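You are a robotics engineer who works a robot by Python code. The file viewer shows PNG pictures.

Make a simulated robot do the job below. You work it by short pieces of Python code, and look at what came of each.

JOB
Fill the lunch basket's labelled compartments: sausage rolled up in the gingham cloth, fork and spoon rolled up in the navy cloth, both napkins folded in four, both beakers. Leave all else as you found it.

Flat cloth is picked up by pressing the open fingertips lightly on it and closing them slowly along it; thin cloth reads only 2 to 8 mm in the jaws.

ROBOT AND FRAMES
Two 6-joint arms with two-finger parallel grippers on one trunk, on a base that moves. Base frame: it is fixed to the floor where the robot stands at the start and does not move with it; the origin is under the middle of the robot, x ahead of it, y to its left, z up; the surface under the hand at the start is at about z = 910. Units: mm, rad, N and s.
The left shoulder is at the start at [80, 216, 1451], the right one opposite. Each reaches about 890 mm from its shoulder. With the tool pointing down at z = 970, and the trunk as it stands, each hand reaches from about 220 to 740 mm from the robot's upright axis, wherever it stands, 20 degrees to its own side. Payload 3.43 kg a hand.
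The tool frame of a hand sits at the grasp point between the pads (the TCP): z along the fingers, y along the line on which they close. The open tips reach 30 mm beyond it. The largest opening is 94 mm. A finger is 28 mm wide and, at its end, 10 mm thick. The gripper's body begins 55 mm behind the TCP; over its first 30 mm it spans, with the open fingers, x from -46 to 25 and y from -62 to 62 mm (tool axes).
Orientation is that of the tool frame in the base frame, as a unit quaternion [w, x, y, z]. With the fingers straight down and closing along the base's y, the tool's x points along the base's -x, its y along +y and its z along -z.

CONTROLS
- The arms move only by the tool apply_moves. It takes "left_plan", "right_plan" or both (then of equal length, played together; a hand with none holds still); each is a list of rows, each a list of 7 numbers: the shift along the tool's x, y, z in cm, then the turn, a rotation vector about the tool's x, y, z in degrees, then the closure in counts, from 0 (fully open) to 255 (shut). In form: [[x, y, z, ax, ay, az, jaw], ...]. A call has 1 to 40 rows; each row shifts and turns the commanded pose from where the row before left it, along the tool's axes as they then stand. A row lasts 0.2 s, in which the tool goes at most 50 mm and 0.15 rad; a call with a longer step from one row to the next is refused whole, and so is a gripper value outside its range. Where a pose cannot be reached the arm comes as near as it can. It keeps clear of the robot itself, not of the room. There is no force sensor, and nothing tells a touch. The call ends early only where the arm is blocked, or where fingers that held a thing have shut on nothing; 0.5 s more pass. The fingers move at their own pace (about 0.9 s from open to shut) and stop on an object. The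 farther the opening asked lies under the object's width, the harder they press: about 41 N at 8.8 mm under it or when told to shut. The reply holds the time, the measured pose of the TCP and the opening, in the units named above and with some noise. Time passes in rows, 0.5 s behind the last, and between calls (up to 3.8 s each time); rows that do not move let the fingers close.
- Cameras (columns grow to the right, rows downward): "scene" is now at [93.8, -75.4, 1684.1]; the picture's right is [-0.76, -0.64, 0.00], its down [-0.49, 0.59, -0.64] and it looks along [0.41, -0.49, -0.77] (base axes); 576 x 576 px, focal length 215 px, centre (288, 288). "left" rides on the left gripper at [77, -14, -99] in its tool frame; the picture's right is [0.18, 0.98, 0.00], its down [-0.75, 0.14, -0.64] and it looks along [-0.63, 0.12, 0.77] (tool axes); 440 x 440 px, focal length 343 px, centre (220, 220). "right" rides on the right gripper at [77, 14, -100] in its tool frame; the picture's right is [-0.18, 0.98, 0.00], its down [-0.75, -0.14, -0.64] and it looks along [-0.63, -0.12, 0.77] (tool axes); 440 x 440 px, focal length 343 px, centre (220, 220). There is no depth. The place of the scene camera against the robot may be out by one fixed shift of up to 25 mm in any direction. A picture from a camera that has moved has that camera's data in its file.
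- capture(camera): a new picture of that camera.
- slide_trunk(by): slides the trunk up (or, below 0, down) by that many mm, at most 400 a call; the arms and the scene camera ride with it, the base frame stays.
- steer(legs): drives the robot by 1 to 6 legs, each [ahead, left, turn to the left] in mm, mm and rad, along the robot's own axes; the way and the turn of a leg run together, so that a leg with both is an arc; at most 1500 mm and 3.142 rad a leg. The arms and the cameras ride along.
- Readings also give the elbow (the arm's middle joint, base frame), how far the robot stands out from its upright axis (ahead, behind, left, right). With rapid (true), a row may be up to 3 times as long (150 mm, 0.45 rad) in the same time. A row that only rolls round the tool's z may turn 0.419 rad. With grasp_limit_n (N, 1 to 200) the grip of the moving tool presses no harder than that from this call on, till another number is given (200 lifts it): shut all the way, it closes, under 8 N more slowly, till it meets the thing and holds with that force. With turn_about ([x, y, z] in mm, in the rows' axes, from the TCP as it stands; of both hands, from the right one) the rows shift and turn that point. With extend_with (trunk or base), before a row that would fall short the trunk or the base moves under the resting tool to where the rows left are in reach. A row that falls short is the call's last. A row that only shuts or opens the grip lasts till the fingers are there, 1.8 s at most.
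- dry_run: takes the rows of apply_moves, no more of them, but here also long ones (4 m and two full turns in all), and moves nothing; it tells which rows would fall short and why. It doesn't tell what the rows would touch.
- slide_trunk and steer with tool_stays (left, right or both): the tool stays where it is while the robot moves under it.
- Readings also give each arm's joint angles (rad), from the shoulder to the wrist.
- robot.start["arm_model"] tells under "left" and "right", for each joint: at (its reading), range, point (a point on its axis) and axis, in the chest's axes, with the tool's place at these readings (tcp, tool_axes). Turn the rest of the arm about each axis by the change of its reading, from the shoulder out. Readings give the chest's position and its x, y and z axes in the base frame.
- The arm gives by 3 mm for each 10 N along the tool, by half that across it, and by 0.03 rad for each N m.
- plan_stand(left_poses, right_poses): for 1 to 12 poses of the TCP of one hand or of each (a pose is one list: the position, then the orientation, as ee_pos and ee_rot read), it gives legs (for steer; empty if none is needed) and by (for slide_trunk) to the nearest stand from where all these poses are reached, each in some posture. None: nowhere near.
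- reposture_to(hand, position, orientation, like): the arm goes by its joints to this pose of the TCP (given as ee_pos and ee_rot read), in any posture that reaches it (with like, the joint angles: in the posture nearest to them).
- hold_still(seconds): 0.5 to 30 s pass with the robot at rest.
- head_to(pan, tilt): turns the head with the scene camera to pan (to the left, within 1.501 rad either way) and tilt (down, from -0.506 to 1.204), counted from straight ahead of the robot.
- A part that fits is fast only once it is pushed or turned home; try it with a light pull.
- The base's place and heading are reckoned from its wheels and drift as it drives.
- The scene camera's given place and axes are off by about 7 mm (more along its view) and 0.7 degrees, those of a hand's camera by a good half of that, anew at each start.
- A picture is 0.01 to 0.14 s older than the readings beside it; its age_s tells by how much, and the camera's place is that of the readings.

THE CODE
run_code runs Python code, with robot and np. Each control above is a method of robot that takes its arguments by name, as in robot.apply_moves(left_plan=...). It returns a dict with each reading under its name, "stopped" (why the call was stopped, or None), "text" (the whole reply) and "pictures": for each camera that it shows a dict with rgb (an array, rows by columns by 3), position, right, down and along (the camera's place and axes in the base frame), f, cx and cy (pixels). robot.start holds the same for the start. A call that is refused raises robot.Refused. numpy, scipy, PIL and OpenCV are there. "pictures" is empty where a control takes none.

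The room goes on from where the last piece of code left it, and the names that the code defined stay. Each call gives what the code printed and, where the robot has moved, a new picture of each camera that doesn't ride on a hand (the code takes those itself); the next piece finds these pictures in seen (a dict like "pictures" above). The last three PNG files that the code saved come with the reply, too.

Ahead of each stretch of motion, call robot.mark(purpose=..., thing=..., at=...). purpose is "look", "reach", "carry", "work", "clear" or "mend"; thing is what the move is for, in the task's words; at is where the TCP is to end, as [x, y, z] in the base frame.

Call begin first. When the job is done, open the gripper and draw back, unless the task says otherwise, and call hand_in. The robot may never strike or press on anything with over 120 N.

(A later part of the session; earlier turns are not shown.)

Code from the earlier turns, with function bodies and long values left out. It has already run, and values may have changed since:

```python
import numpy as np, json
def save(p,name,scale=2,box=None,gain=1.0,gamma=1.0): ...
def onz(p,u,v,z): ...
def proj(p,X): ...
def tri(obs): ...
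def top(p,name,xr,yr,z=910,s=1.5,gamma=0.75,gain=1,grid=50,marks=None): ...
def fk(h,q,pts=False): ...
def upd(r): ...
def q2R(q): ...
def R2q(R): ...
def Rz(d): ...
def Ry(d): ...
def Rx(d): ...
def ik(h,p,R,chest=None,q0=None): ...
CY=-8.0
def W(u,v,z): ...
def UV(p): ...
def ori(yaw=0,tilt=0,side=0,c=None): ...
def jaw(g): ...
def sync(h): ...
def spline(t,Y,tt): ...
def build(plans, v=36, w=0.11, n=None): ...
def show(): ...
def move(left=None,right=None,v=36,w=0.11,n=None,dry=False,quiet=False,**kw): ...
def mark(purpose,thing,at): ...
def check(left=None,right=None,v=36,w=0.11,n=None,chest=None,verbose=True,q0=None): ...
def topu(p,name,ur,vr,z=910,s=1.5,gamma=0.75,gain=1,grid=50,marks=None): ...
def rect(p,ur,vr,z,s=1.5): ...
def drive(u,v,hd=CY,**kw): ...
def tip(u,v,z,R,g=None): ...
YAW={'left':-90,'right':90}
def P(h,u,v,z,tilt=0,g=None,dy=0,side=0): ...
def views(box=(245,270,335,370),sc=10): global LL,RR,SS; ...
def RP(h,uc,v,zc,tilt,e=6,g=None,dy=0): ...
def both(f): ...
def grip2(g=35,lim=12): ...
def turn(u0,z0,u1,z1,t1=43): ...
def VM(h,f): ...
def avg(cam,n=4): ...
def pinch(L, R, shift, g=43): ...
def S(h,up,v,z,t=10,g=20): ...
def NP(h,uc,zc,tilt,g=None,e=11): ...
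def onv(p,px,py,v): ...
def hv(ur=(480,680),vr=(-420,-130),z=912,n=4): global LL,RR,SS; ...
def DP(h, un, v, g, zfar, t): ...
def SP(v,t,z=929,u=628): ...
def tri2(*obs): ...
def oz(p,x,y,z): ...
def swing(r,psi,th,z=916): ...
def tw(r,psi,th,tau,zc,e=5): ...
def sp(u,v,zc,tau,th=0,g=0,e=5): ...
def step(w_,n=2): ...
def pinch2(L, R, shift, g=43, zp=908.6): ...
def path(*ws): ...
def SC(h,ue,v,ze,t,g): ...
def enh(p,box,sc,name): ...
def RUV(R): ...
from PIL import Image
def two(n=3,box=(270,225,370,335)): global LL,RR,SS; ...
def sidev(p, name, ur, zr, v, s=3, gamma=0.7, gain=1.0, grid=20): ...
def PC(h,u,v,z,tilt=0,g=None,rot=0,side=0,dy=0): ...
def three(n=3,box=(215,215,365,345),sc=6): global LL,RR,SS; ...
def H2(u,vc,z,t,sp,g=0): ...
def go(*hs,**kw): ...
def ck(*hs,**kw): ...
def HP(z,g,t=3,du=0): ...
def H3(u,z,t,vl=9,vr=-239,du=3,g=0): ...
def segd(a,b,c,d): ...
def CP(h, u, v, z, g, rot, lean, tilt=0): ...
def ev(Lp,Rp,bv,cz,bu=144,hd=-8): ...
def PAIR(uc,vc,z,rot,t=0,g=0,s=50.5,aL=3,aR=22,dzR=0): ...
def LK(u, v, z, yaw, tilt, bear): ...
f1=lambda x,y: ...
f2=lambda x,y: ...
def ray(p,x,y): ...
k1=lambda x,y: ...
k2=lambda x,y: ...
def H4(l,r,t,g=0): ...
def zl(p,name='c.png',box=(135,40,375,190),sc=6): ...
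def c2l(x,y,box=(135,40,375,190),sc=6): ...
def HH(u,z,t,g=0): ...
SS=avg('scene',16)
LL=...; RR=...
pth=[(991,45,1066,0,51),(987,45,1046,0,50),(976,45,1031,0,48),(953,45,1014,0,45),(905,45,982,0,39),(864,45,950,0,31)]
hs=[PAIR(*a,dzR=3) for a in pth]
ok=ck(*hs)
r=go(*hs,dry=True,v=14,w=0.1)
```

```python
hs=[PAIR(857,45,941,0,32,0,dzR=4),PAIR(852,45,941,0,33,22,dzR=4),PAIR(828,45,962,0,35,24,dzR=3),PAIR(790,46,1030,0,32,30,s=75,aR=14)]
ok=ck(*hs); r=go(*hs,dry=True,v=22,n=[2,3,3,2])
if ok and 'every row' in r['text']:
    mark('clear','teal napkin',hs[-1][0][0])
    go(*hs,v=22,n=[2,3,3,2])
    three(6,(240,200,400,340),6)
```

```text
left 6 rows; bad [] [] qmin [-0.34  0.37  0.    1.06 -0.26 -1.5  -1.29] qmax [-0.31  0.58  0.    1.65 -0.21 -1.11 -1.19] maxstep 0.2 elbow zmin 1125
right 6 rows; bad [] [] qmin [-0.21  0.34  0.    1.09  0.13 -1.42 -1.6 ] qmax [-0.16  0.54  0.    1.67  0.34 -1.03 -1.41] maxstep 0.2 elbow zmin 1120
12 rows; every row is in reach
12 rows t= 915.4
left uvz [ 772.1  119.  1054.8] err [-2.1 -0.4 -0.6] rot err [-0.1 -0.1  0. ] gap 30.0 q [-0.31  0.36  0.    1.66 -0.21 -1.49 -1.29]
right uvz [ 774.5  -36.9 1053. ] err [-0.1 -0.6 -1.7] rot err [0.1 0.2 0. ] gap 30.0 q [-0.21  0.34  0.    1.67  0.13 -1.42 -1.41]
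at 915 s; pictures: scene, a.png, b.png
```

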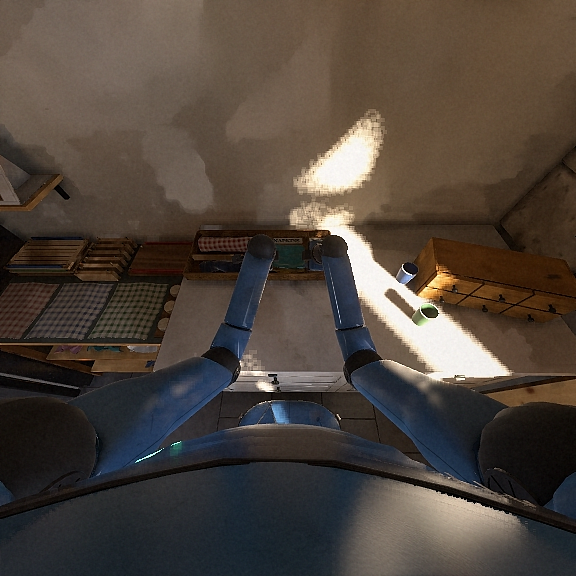

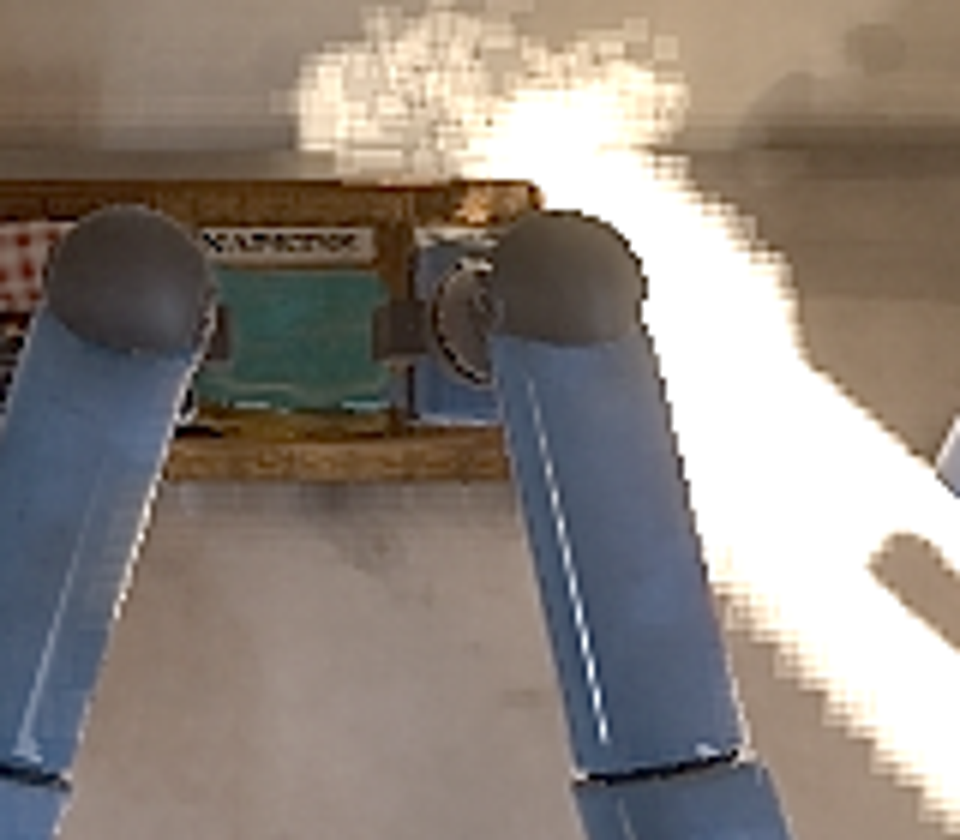

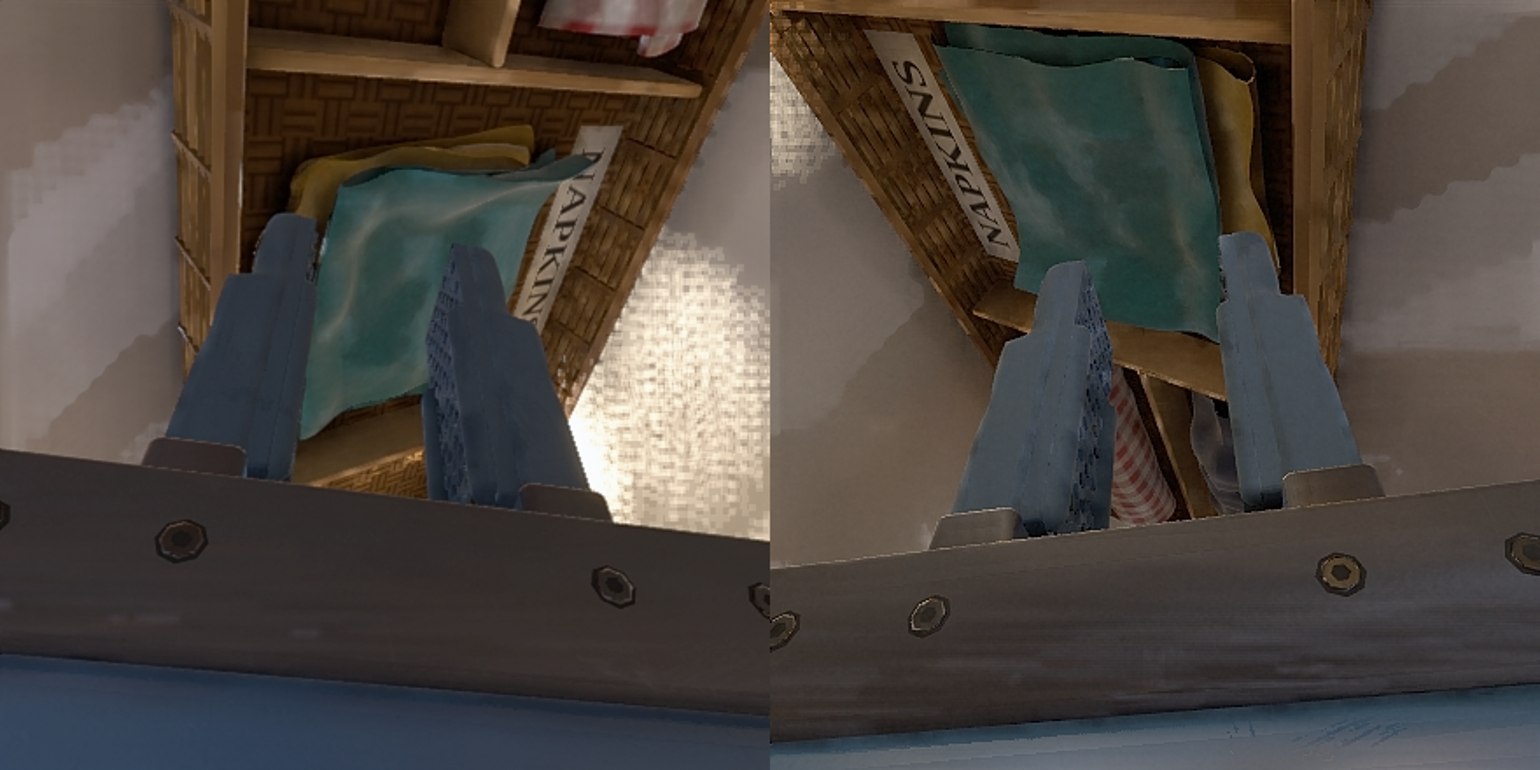

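```python
LL=avg('left',10);RR=avg('right',10);SS=avg('scene',12)
def enh(im,g=1.7): return (255*np.clip(im.astype(float)/255*g,0,1)**0.7).astype(np.uint8)
a=Image.fromarray(enh(LL['rgb'][50:260,140:370])).resize((805,735),Image.BICUBIC)
b=Image.fromarray(enh(RR['rgb'][0:210,70:300])).resize((805,735),Image.BICUBIC)
c=Image.new('RGB',(1610,735)); c.paste(a,(0,0)); c.paste(b,(805,0)); c.save('a.png')
topu(RR,'b.png',(790,1040),(-70,150),z=930,s=4,gamma=0.6,gain=1.4,grid=20)
save(SS,'c.png',7,box=(330,230,470,345),gamma=0.8)
```

```text
at 915 s; pictures: a.png, b.png, c.png
```

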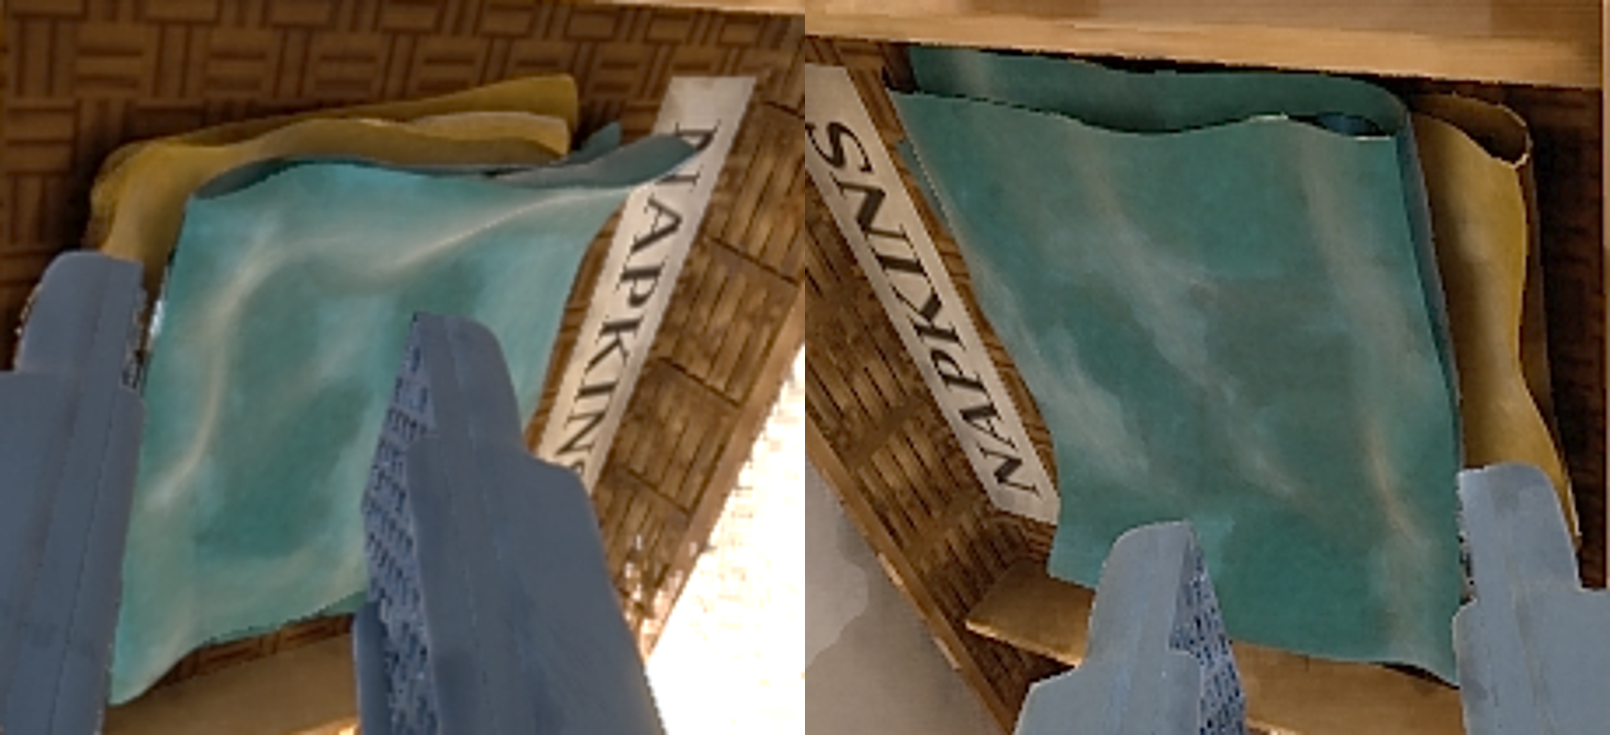

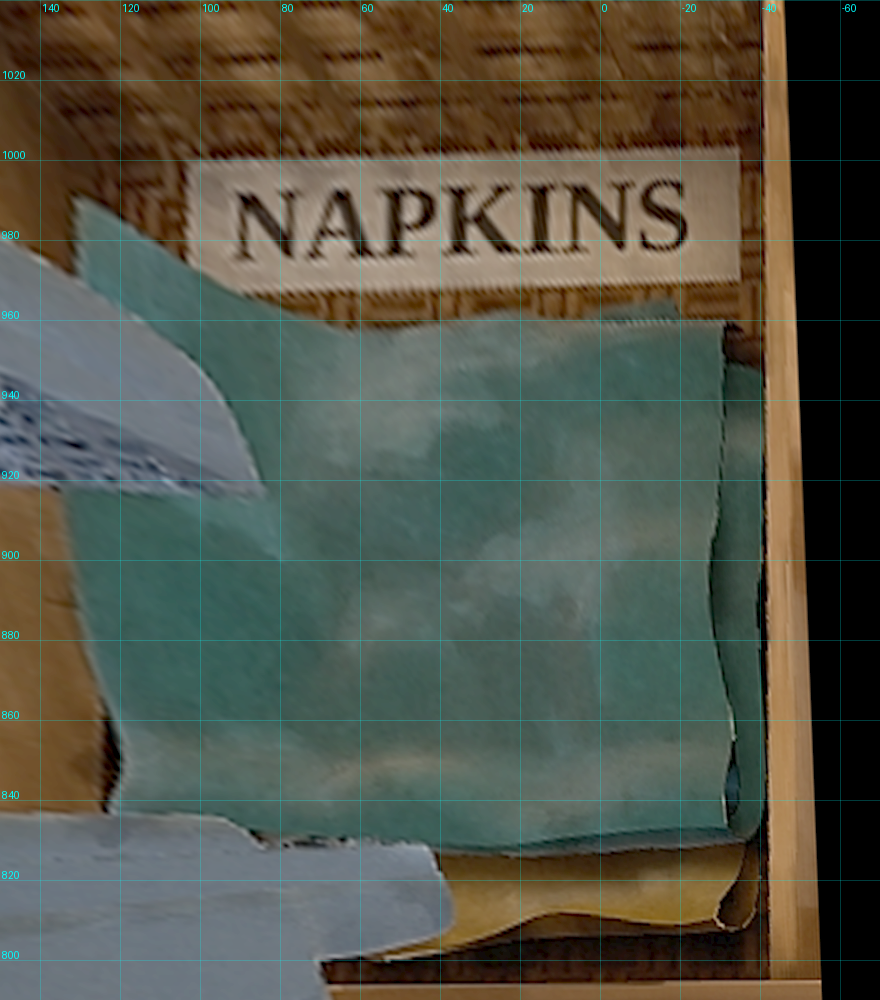

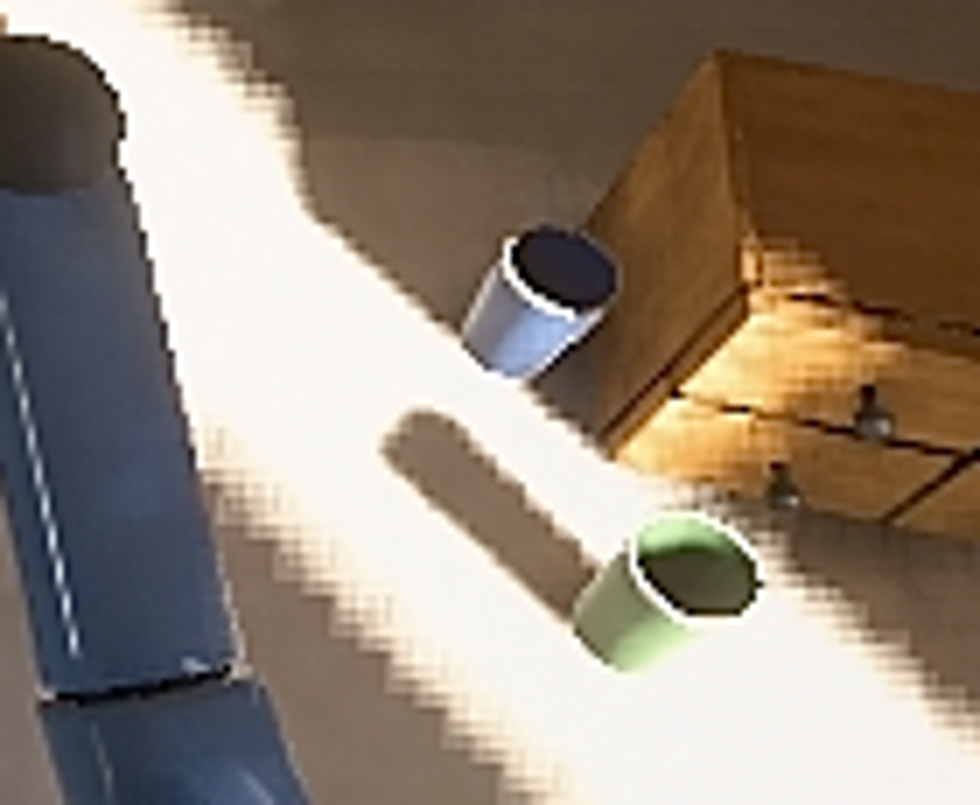

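```python
print('teal corner',tri2((LL,700/3.5+140,145/3.5+50),(RR,(1050-805)/3.5+70,570/3.5)))
f=lambda x,y,z: oz(SS,330+x/7-0.5,230+y/7-0.5,z)
for z in (980,984,988): print(z,'green',f(698,570,z),'blue',f(562,270,z))
print('green base near',f(620,668,910),f(575,620,910),'blue base',f(508,378,910),f(462,338,910))
print('chest bottom corner',f(605,452,910),'bottom front',f(890,520,910),'left face bottom',f(530,385,910))
for z in (1040,1070,1100,1130): print(z,'top corner',f(752,290,z),f(752,245,z),'top back',f(718,52,z))
print('knob',f(783,490,950),f(872,415,1020))
topu(SS,'a.png',(500,1000),(-760,-300),z=910,s=2.2,gamma=0.8,grid=50)
```

```text
teal corner (array([978.7, 117.3, 937.6]), array([0.8, 0.8]))
980 green [ 606.6 -471.5  980. ] blue [ 800.1 -460.5  980. ]
984 green [ 604.6 -468.6  984. ] blue [ 796.9 -457.6  984. ]
988 green [ 602.6 -465.7  988. ] blue [ 793.8 -454.8  988. ]
green base near [ 582.7 -459.6  910. ] [ 610.9 -444.   910. ] blue base [ 771.6 -452.4  910. ] [ 801.4 -432.3  910. ]
chest bottom corner [ 719.2 -494.8  910. ] bottom front [ 674.3 -643.8  910. ] left face bottom [ 766.6 -464.3  910. ]
1040 top corner [ 740.2 -513.4 1040. ] [ 770.4 -524.6 1040. ] top back [ 915.5 -558.3 1040. ]
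1070 top corner [ 717.3 -487.5 1070. ] [ 746.1 -498.2 1070. ] top back [ 884.3 -530.2 1070. ]
1100 top corner [ 694.4 -461.6 1100. ] [ 721.7 -471.7 1100. ] top back [ 853.  -502.1 1100. ]
1130 top corner [ 671.5 -435.7 1130. ] [ 697.4 -445.2 1130. ] top back [ 821.8 -474.1 1130. ]
knob [ 671.  -557.3  950. ] [ 675.4 -562.6 1020. ]
at 915 s; pictures: a.png
```

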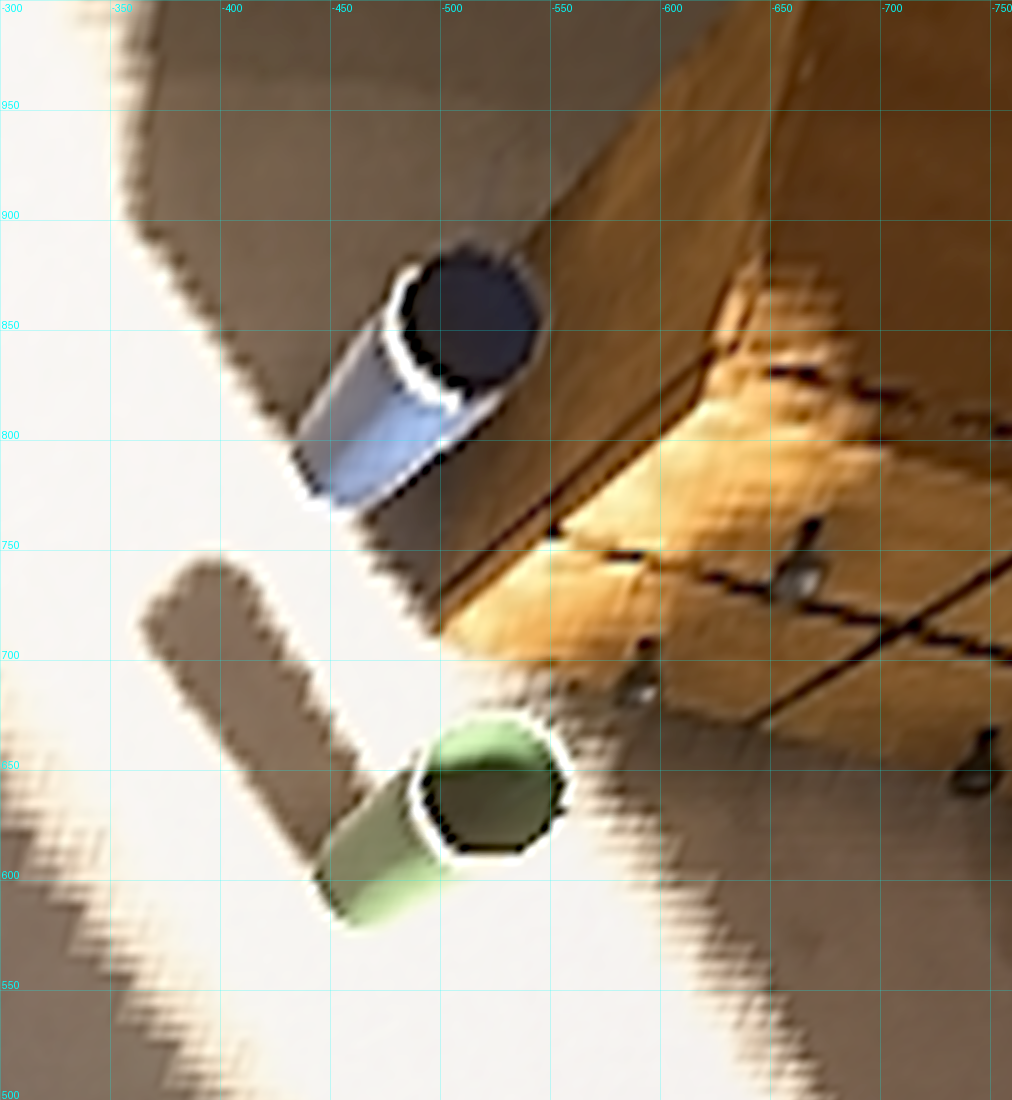

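```python
def BK(u,v,zc,az,g,back=0,a=40,d=18):
    R=ori(YAW['right'],0,a,CY+az-90)
    p=W(u,v,zc)+(d-back)*R[:,2]
    return (p-30*R[:,2],R,g)
GB=(599,-462)
Rw=[PC('right',700,-200,1050,18,60,-50,28),BK(*GB,979,-30,90,back=85)]
Lw=[PC('left',700,190,1045,30,40,0,0),PC('left',600,250,1050,30,60,0,0)]
print(UV(Rw[-1][0]),UV(Rw[-1][0]+Rw[-1][1]@np.array([77,14,-100])))
ok=check(Lw,Rw); r=move(Lw,Rw,dry=True,v=40,w=0.13)
for a in (BK(*GB,979,-30,90),BK(950,-106,985,0,60),BK(950,-106,1060,0,60),BK(850,-106,985,0,60),BK(791,-452,979,-92,90),BK(791,-452,979,-92,90,back=85)):
    e=ev(Lw[-1],a,34,1450,bu=143); print(e[0],e[3])
if ok and 'every row' in r['text']:
    mark('reach','green beaker',BK(*GB,979,-30,90)[0])
    move(Lw,Rw,v=40,w=0.13)
    RR=avg('right',6); save(RR,'a.png',2.4,gamma=0.7); SS=avg('scene',8); save(SS,'b.png',6,box=(240,200,400,340),gamma=0.7,gain=1.2)
```

```text
[ 545.00297128 -430.82480093 1053.30631098] [ 445.25305734 -357.06835373 1080.41610935]
left 20 rows; bad [] [] qmin [-0.3  -0.13  0.    1.65 -0.21 -1.72 -1.58] qmax [ 0.01  0.37  0.    2.37  0.01 -1.5  -1.3 ] maxstep 0.06 elbow zmin 1085
right 20 rows; bad [] [] qmin [-0.21 -0.15  0.    1.67  0.12 -1.63 -1.41] qmax [ 0.72  0.34  0.    2.25  0.15 -1.4  -0.17] maxstep 0.08 elbow zmin 1085
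18 rows; every row is in reach
[0. 0.] [ 0.69 -0.05  0.    1.93  0.12 -1.18 -0.17]
[0. 0.] [-0.13  0.77  0.    0.71 -0.12 -0.79  0.18]
[0. 0.] [-0.13  0.75  0.    0.99 -0.09 -1.05  0.15]
[0. 0.] [-0.15  0.4   0.    1.35 -0.11 -1.06  0.17]
[0. 0.] [ 0.22  0.75  0.    0.72 -0.7  -1.38  1.48]
[0. 0.] [ 0.13  0.7   0.    1.04 -0.7  -1.63  1.39]
18 rows t= 919.7
left uvz [ 582.9  249.3 1074.4] err [-2.1 -0.7 -1.6] rot err [-0.1 -0.2 -0.1] gap 61.0 q [ 0.01 -0.14  0.    2.37  0.01 -1.71 -1.58]
right uvz [ 544.5 -431.4 1052.1] err [-0.5 -0.6 -1.2] rot err [-0.2 -0.  -0.1] gap 90.3 q [ 0.72 -0.15  0.    2.24  0.12 -1.39 -0.17]
at 920 s; pictures: scene, a.png, b.png
```

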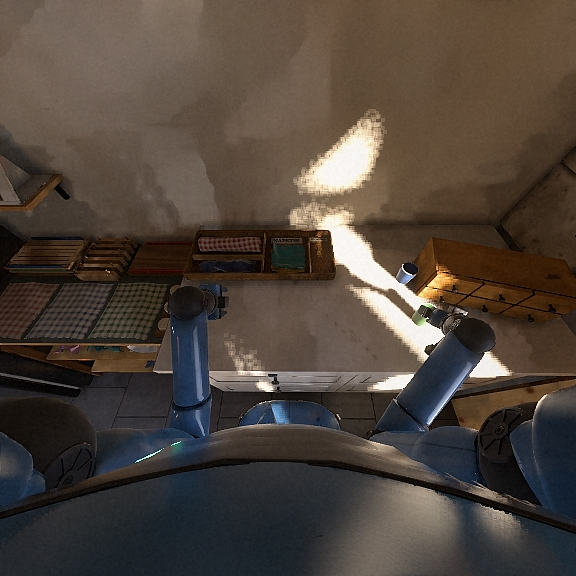

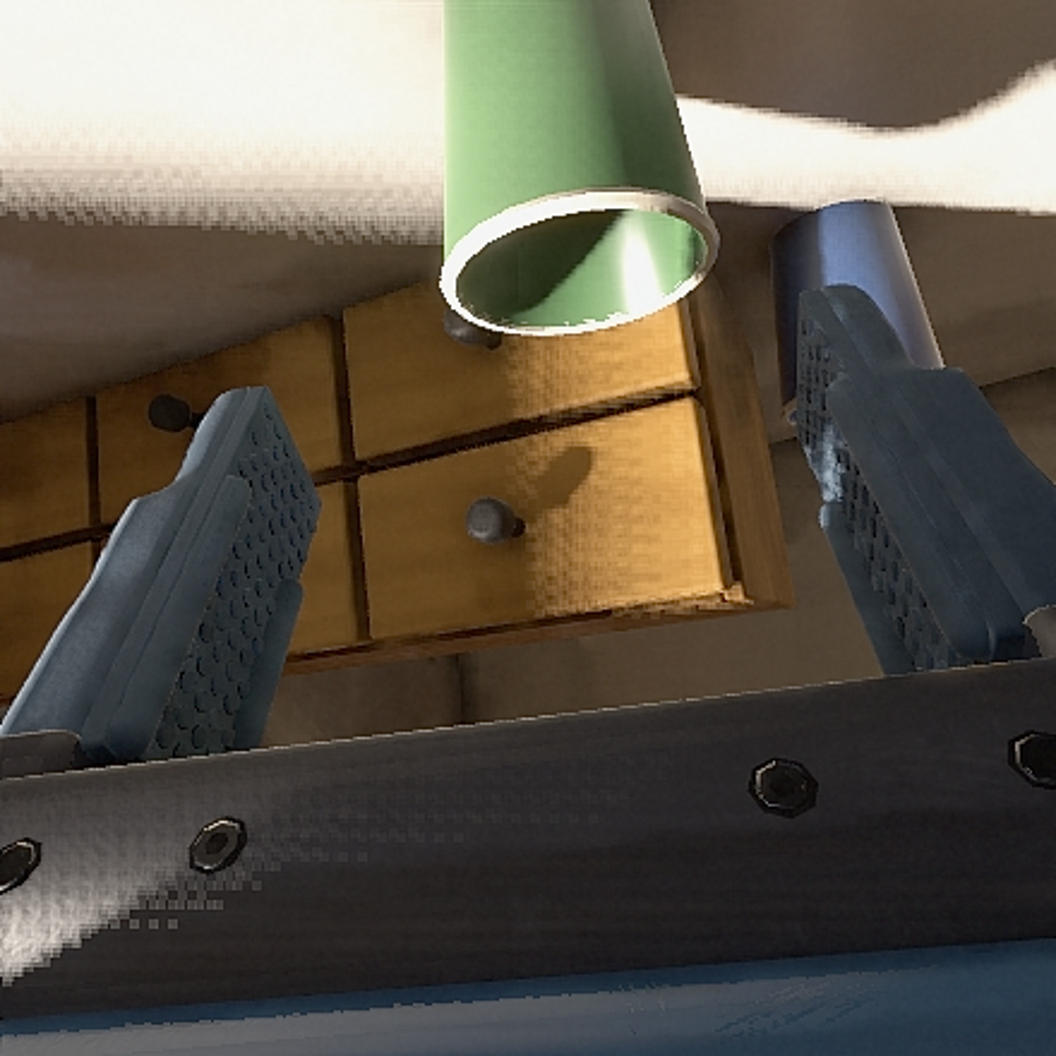

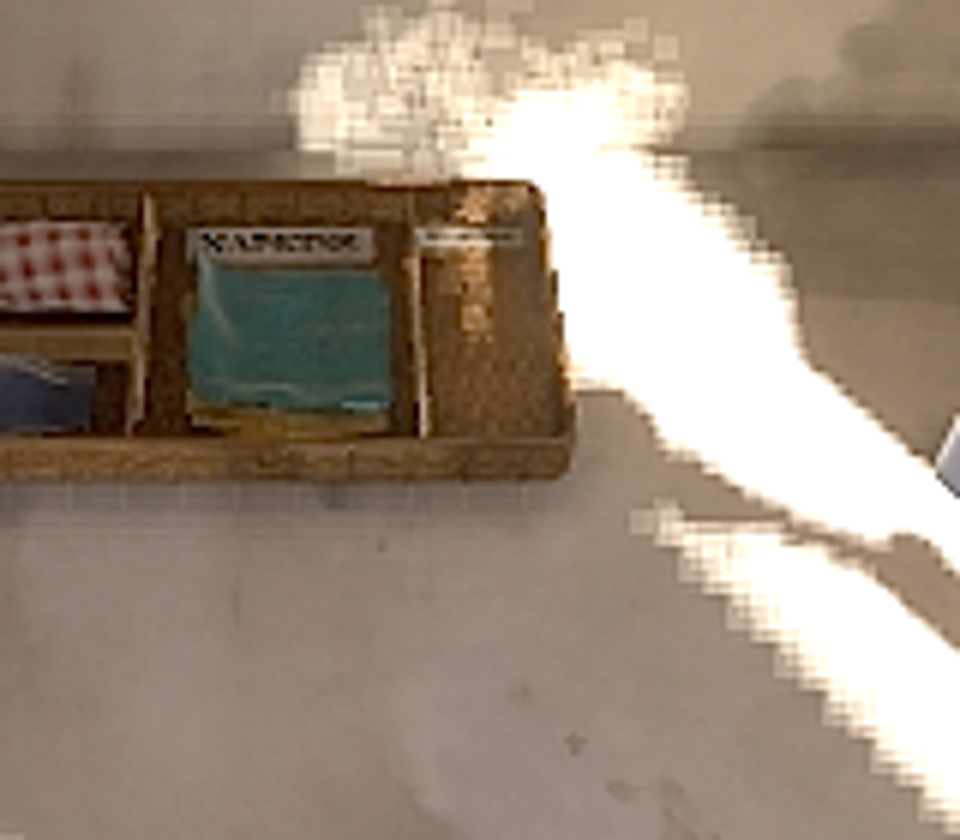

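```python
def fitrim(p,pts,sc,zs):
    for z in zs:
        X=np.array([oz(p,x/sc-0.5,y/sc-0.5,z)[:2] for x,y in pts])
        A=np.c_[2*X,np.ones(len(X))]; s=np.linalg.lstsq(A,(X**2).sum(1),rcond=None)[0]
        rr=np.sqrt(s[2]+s[0]**2+s[1]**2); print(z,s[:2].round(1),'dia',round(2*rr,1),'res',np.std(np.linalg.norm(X-s[:2],axis=1)).round(2))
pts=[(441,280),(450,255),(480,222),(540,196),(610,188),(680,197),(712,222),(719,245),(705,278),(660,311),(600,329),(540,335),(480,327),(450,305)]
fitrim(RR,pts,2.4,(978,982,984,986,990))
print('scene',[f(698,570,z) for z in (982,986)])
RG=RR
topu(SS,'a.png',(760,1100),(-200,0),950,3,grid=20)
topu(SS,'b.png',(760,1100),(-200,0),916,3,grid=20)
```

```text
978 [ 608.5 -457.3] dia 71.7 res 0.82
982 [ 601.7 -453.2] dia 68.8 res 0.79
984 [ 598.4 -451.2] dia 67.3 res 0.76
986 [ 595.  -449.2] dia 65.9 res 0.76
990 [ 588.3 -445.2] dia 63.0 res 0.71
scene [array([ 605.5, -469.9,  982. ]), array([ 603.5, -467. ,  986. ])]
at 920 s; pictures: a.png, b.png
```

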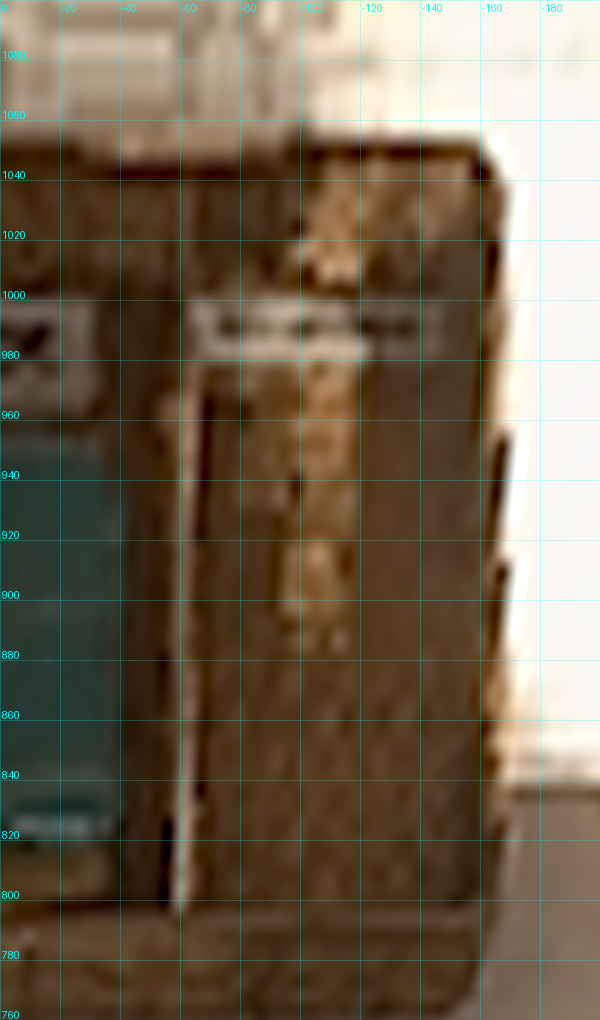

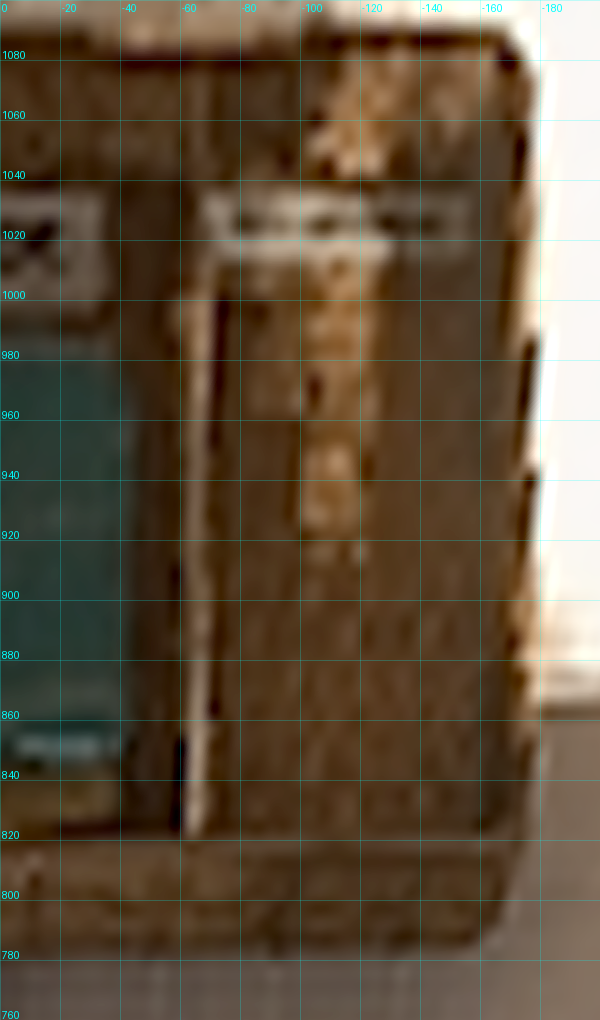

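```python
GB=(601,-453)
move(None,[BK(*GB,978,-30,90,back=32)],v=22)
RR=avg('right',6); save(RR,'a.png',2.4,gamma=0.7)
```

```text
3 rows t= 920.9
left uvz [ 582.9  249.3 1074.5] err [-2.1 -0.7 -1.5] rot err [-0.1 -0.2 -0.1] gap 61.0 q [ 0.01 -0.14  0.    2.37  0.01 -1.71 -1.58]
right uvz [ 576.6 -439.2 1011.1] err [ 0.1 -0.4 -0.6] rot err [-0.3 -0.1  0. ] gap 90.3 q [ 0.67 -0.11  0.    2.06  0.09 -1.25 -0.14]
at 921 s; pictures: scene, a.png
```

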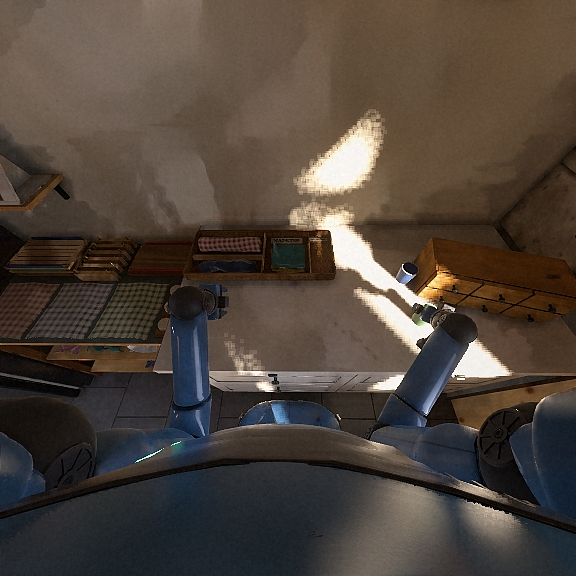

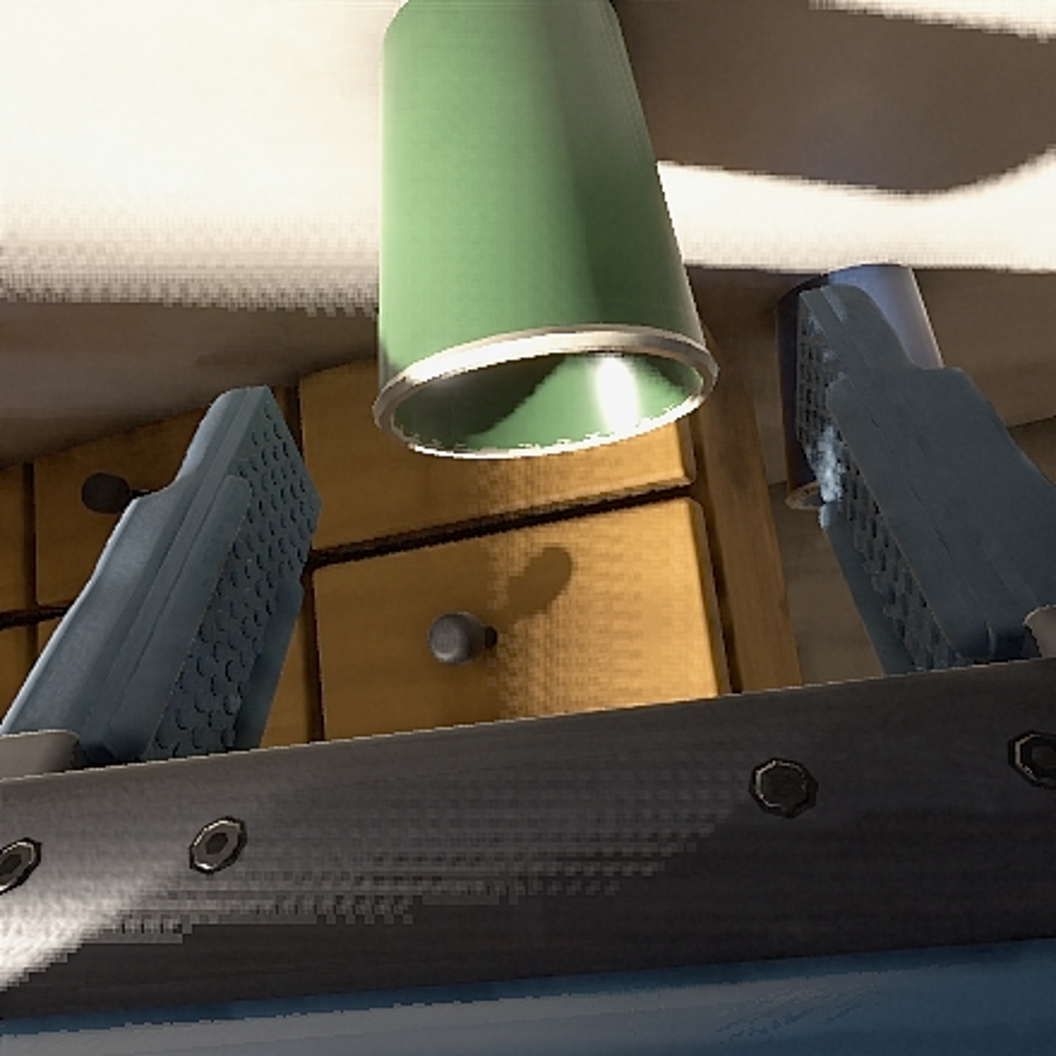

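```python
k=lambda x,y:(x/2.4-0.5,y/2.4-0.5)
a,_=tri2((RG,*k(441,280)),(RR,*k(373,415))); b,_=tri2((RG,*k(719,245)),(RR,*k(719,372)))
print(a,b,(a+b)/2,np.linalg.norm(a-b))
pts2=[(373,415),(385,390),(430,358),(500,333),(590,323),(660,328),(705,348),(719,372),(705,402),(650,432),(580,451),(500,459),(430,455),(385,438)]
fitrim(RR,pts2,2.4,(978,980,982,984,986))
print('base sides',oz(RR,*k(384,35),910),oz(RR,*k(617,10),910))
```

```text
[ 574.6 -473.6  984.4] [ 612.5 -421.7  984.3] [ 593.55 -447.65  984.35] 64.2653094600812
978 [ 614.9 -462.4] dia 78.3 res 1.44
980 [ 610.1 -459.1] dia 75.6 res 1.39
982 [ 605.2 -455.7] dia 72.9 res 1.34
984 [ 600.3 -452.3] dia 70.2 res 1.29
986 [ 595.4 -449. ] dia 67.4 res 1.23
base sides [ 575.7 -462.5  910. ] [ 603.6 -426.4  910. ]
at 921 s; pictures: none, as the robot has not moved
```

```python
GB=(597,-450)
move(None,[BK(*GB,979,-30,88)],v=16)
move(None,[BK(*GB,979,-30,50)],n=[1],grasp_limit_n=10)
r=robot.hold_still(seconds=0.5); upd(r); show()
RR=avg('right',4); save(RR,'a.png',2.2,gamma=0.7)
```

```text
2 rows t= 921.8
left uvz [ 582.8  249.3 1074.5] err [-2.2 -0.7 -1.5] rot err [-0.1 -0.2 -0.1] gap 61.0 q [ 0.01 -0.14  0.    2.37  0.01 -1.71 -1.58]
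right uvz [ 590.  -446.3  987.4] err [-0.4 -0.2 -0.8] rot err [-0.2  0.   0.1] gap 87.0 q [ 0.66 -0.08  0.    1.96  0.09 -1.18 -0.14]
1 rows t= 924.0
left uvz [ 583.   249.2 1074.4] err [-2.  -0.8 -1.6] rot err [-0.1 -0.2 -0.1] gap 61.0 q [ 0.01 -0.14  0.    2.37  0.01 -1.71 -1.58]
right uvz [ 590.3 -446.5  987.4] err [-0.  -0.4 -0.8] rot err [-0.2 -0.   0. ] gap 62.9 q [ 0.66 -0.08  0.    1.96  0.09 -1.18 -0.14]
left uvz [ 583.   249.2 1074.4] err [-2.  -0.8 -1.6] rot err [-0.1 -0.2 -0.1] gap 61.0 q [ 0.01 -0.14  0.    2.37  0.01 -1.71 -1.58]
right uvz [ 590.4 -446.5  987.5] err [ 0.1 -0.3 -0.7] rot err [-0.2  0.1  0. ] gap 62.9 q [ 0.66 -0.08  0.    1.96  0.09 -1.18 -0.14]
at 925 s; pictures: scene, a.png
```

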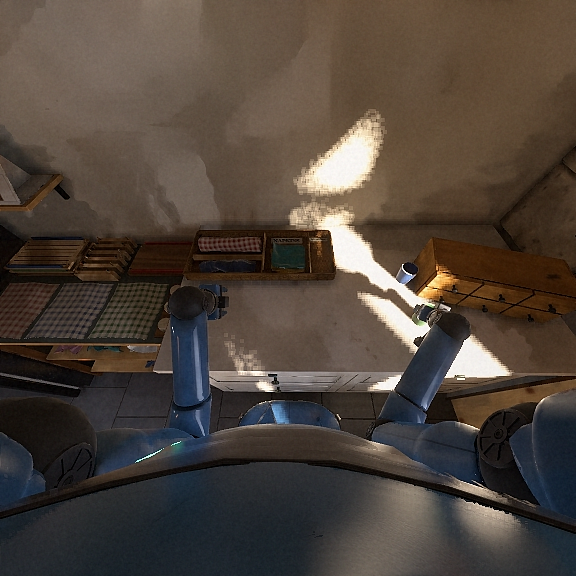

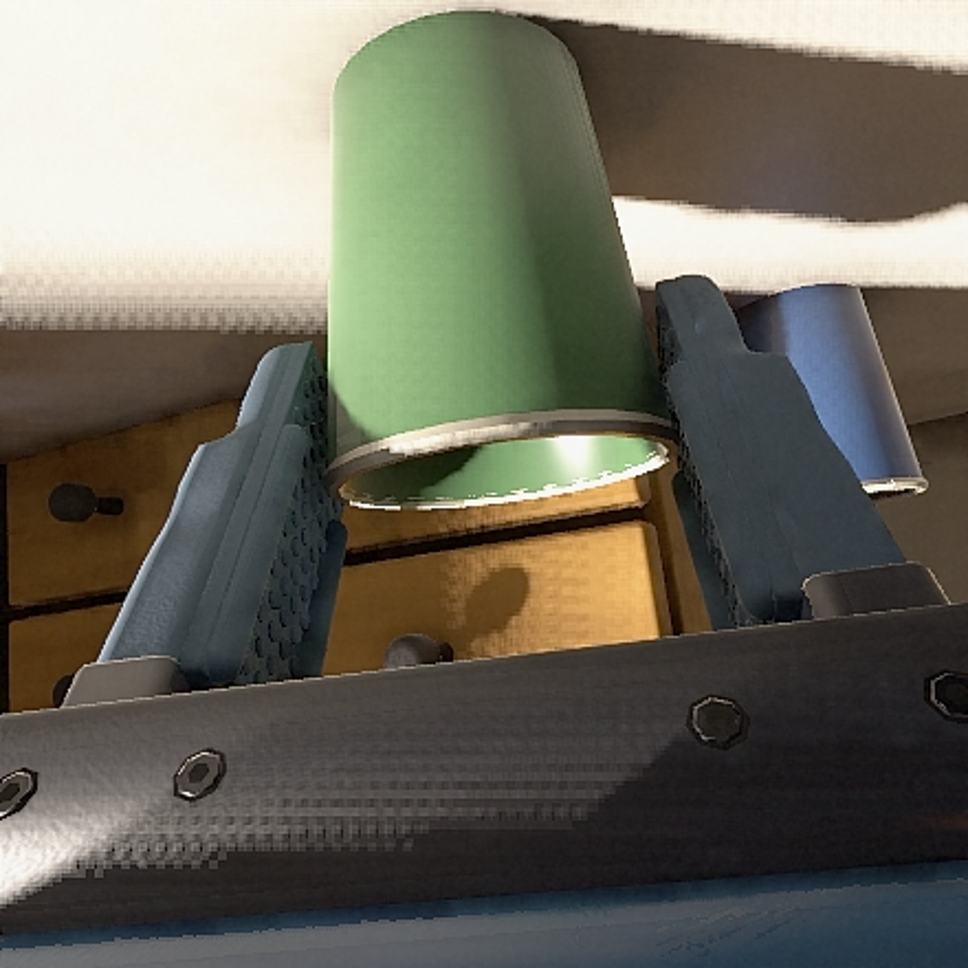

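```python
Rw=[BK(597,-449,1000,-30,50),BK(610,-425,1040,-28,50),BK(720,-250,1055,-14,50),BK(890,-120,1052,-2,50),BK(948,-106,1036,0,50)]
ok=check(None,Rw); r=move(None,Rw,dry=True,v=36)
if ok and 'every row' in r['text']:
    mark('carry','green beaker',BK(948,-106,985,0,50)[0])
    move(None,Rw,v=[14,26,40,40,24])
    RR=avg('right',6); save(RR,'a.png',2.2,gamma=0.7); SS=avg('scene',8); save(SS,'b.png',6,box=(240,200,400,340),gamma=0.7,gain=1.2)
    topu(RR,'c.png',(880,1080),(-200,-20),z=950,s=4.5,gamma=0.6,gain=1.3,grid=20)
```

```text
right 17 rows; bad [] [] qmin [-0.13 -0.08  0.    0.92 -0.13 -1.42 -0.14] qmax [ 0.66  0.75  0.    2.13  0.09 -0.98  0.18] maxstep 0.21 elbow zmin 1086
17 rows; every row is in reach
19 rows t= 928.9
left uvz [ 582.8  249.1 1074.5] err [-2.2 -0.9 -1.5] rot err [-0.1 -0.2 -0.1] gap 61.0 q [ 0.01 -0.14  0.    2.37  0.01 -1.71 -1.58]
right uvz [ 939.5 -105.5 1043.5] err [-0.8  0.5 -1.7] rot err [-0.3 -0.2 -0.2] gap 62.9 q [-0.13  0.74  0.    0.92 -0.11 -0.97  0.17]
at 929 s; pictures: scene, a.png, b.png, c.png
```

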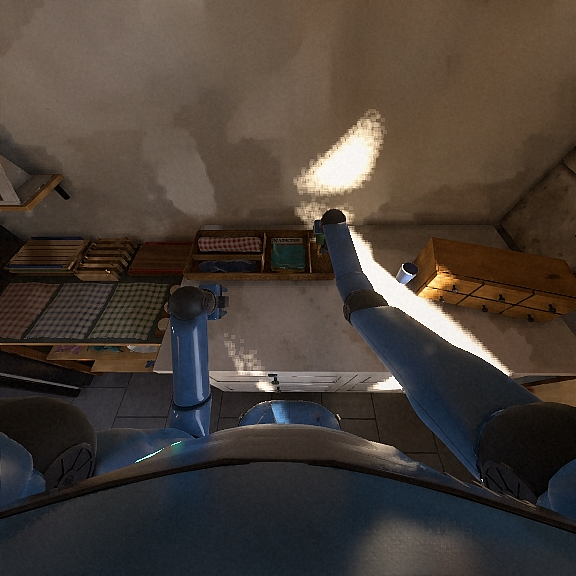

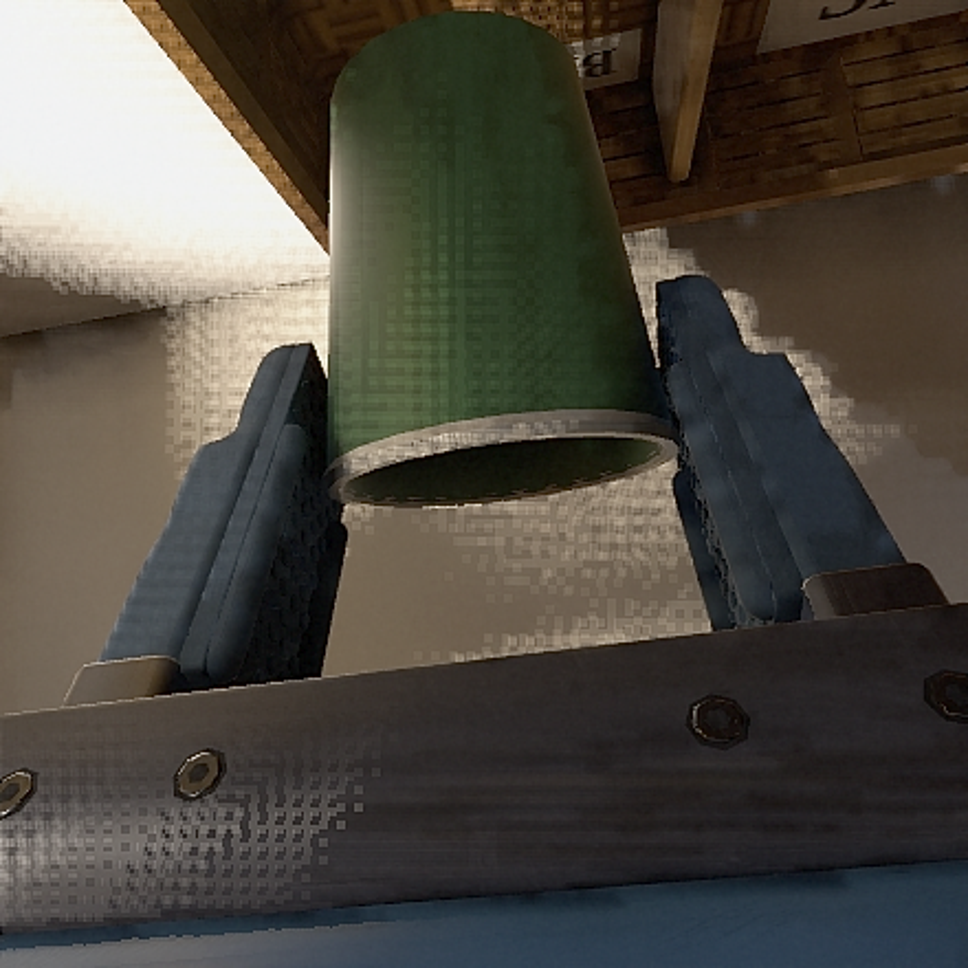

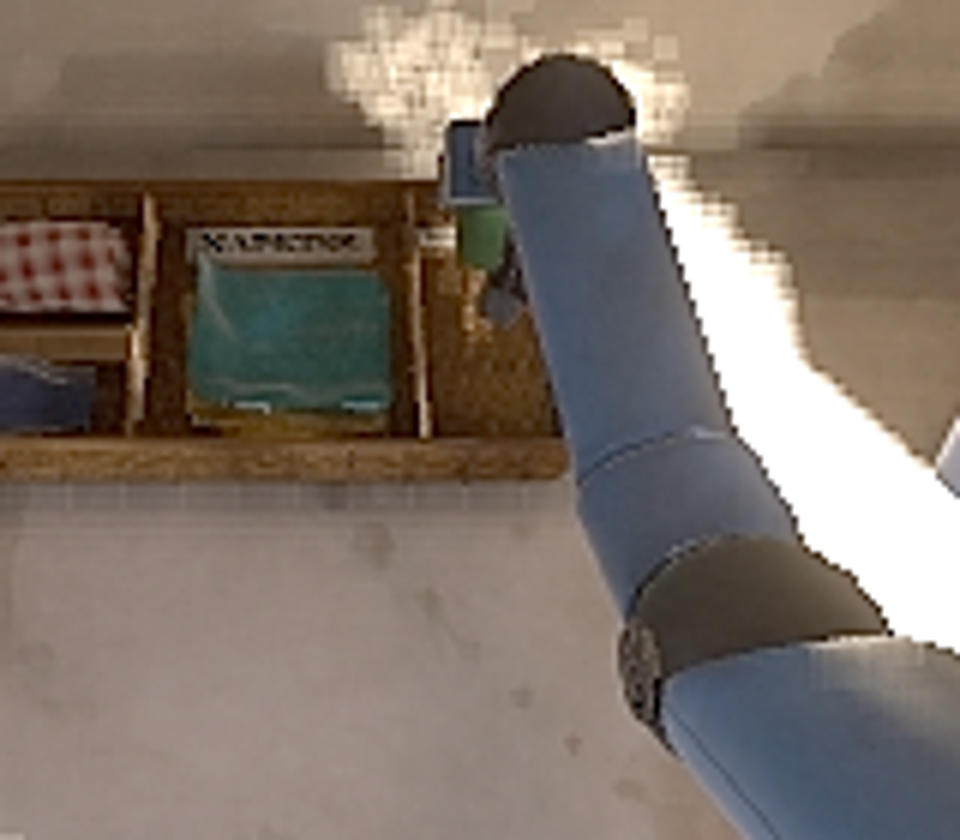

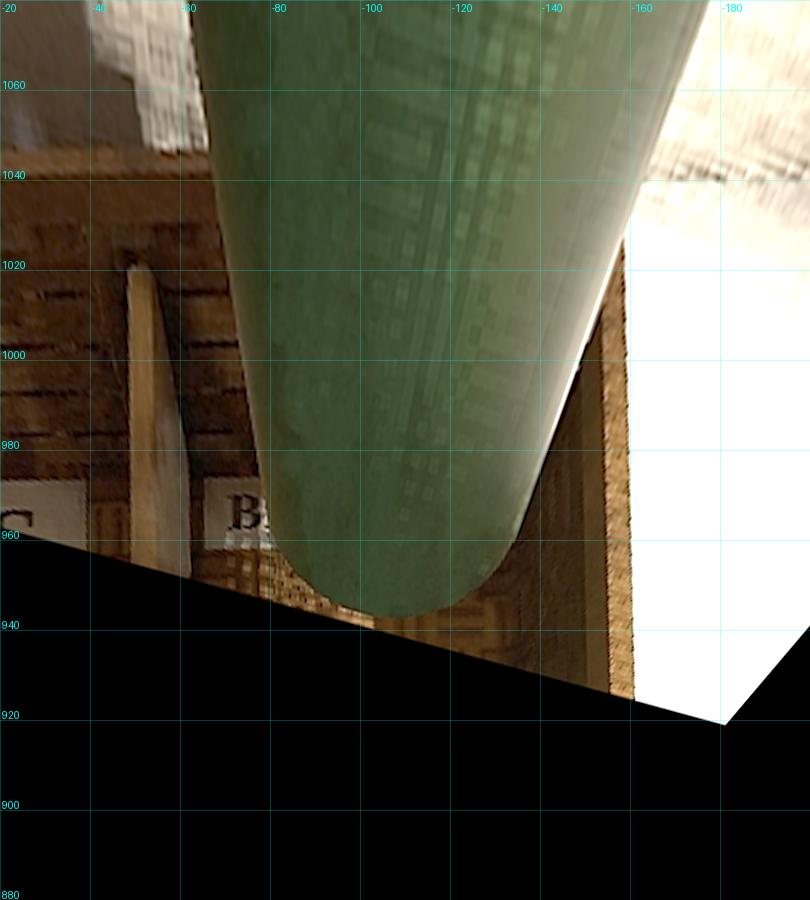

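```python
R0=RR
move(None,[BK(949,-104.5,996,0,50),BK(949,-104.5,985,0,50)],v=[18,5])
RR=avg('right',6); save(RR,'a.png',2.2,gamma=0.6,gain=1.2)
```

```text
6 rows t= 930.3
left uvz [ 583.1  249.3 1074.4] err [-1.9 -0.7 -1.6] rot err [-0.1 -0.2 -0.1] gap 61.0 q [ 0.01 -0.14  0.    2.37  0.01 -1.71 -1.58]
right uvz [ 941.1 -104.2  993. ] err [-0.2  0.3 -1.2] rot err [-0.3 -0.2 -0.2] gap 62.9 q [-0.13  0.78  0.    0.7  -0.13 -0.78  0.2 ]
at 930 s; pictures: scene, a.png
```

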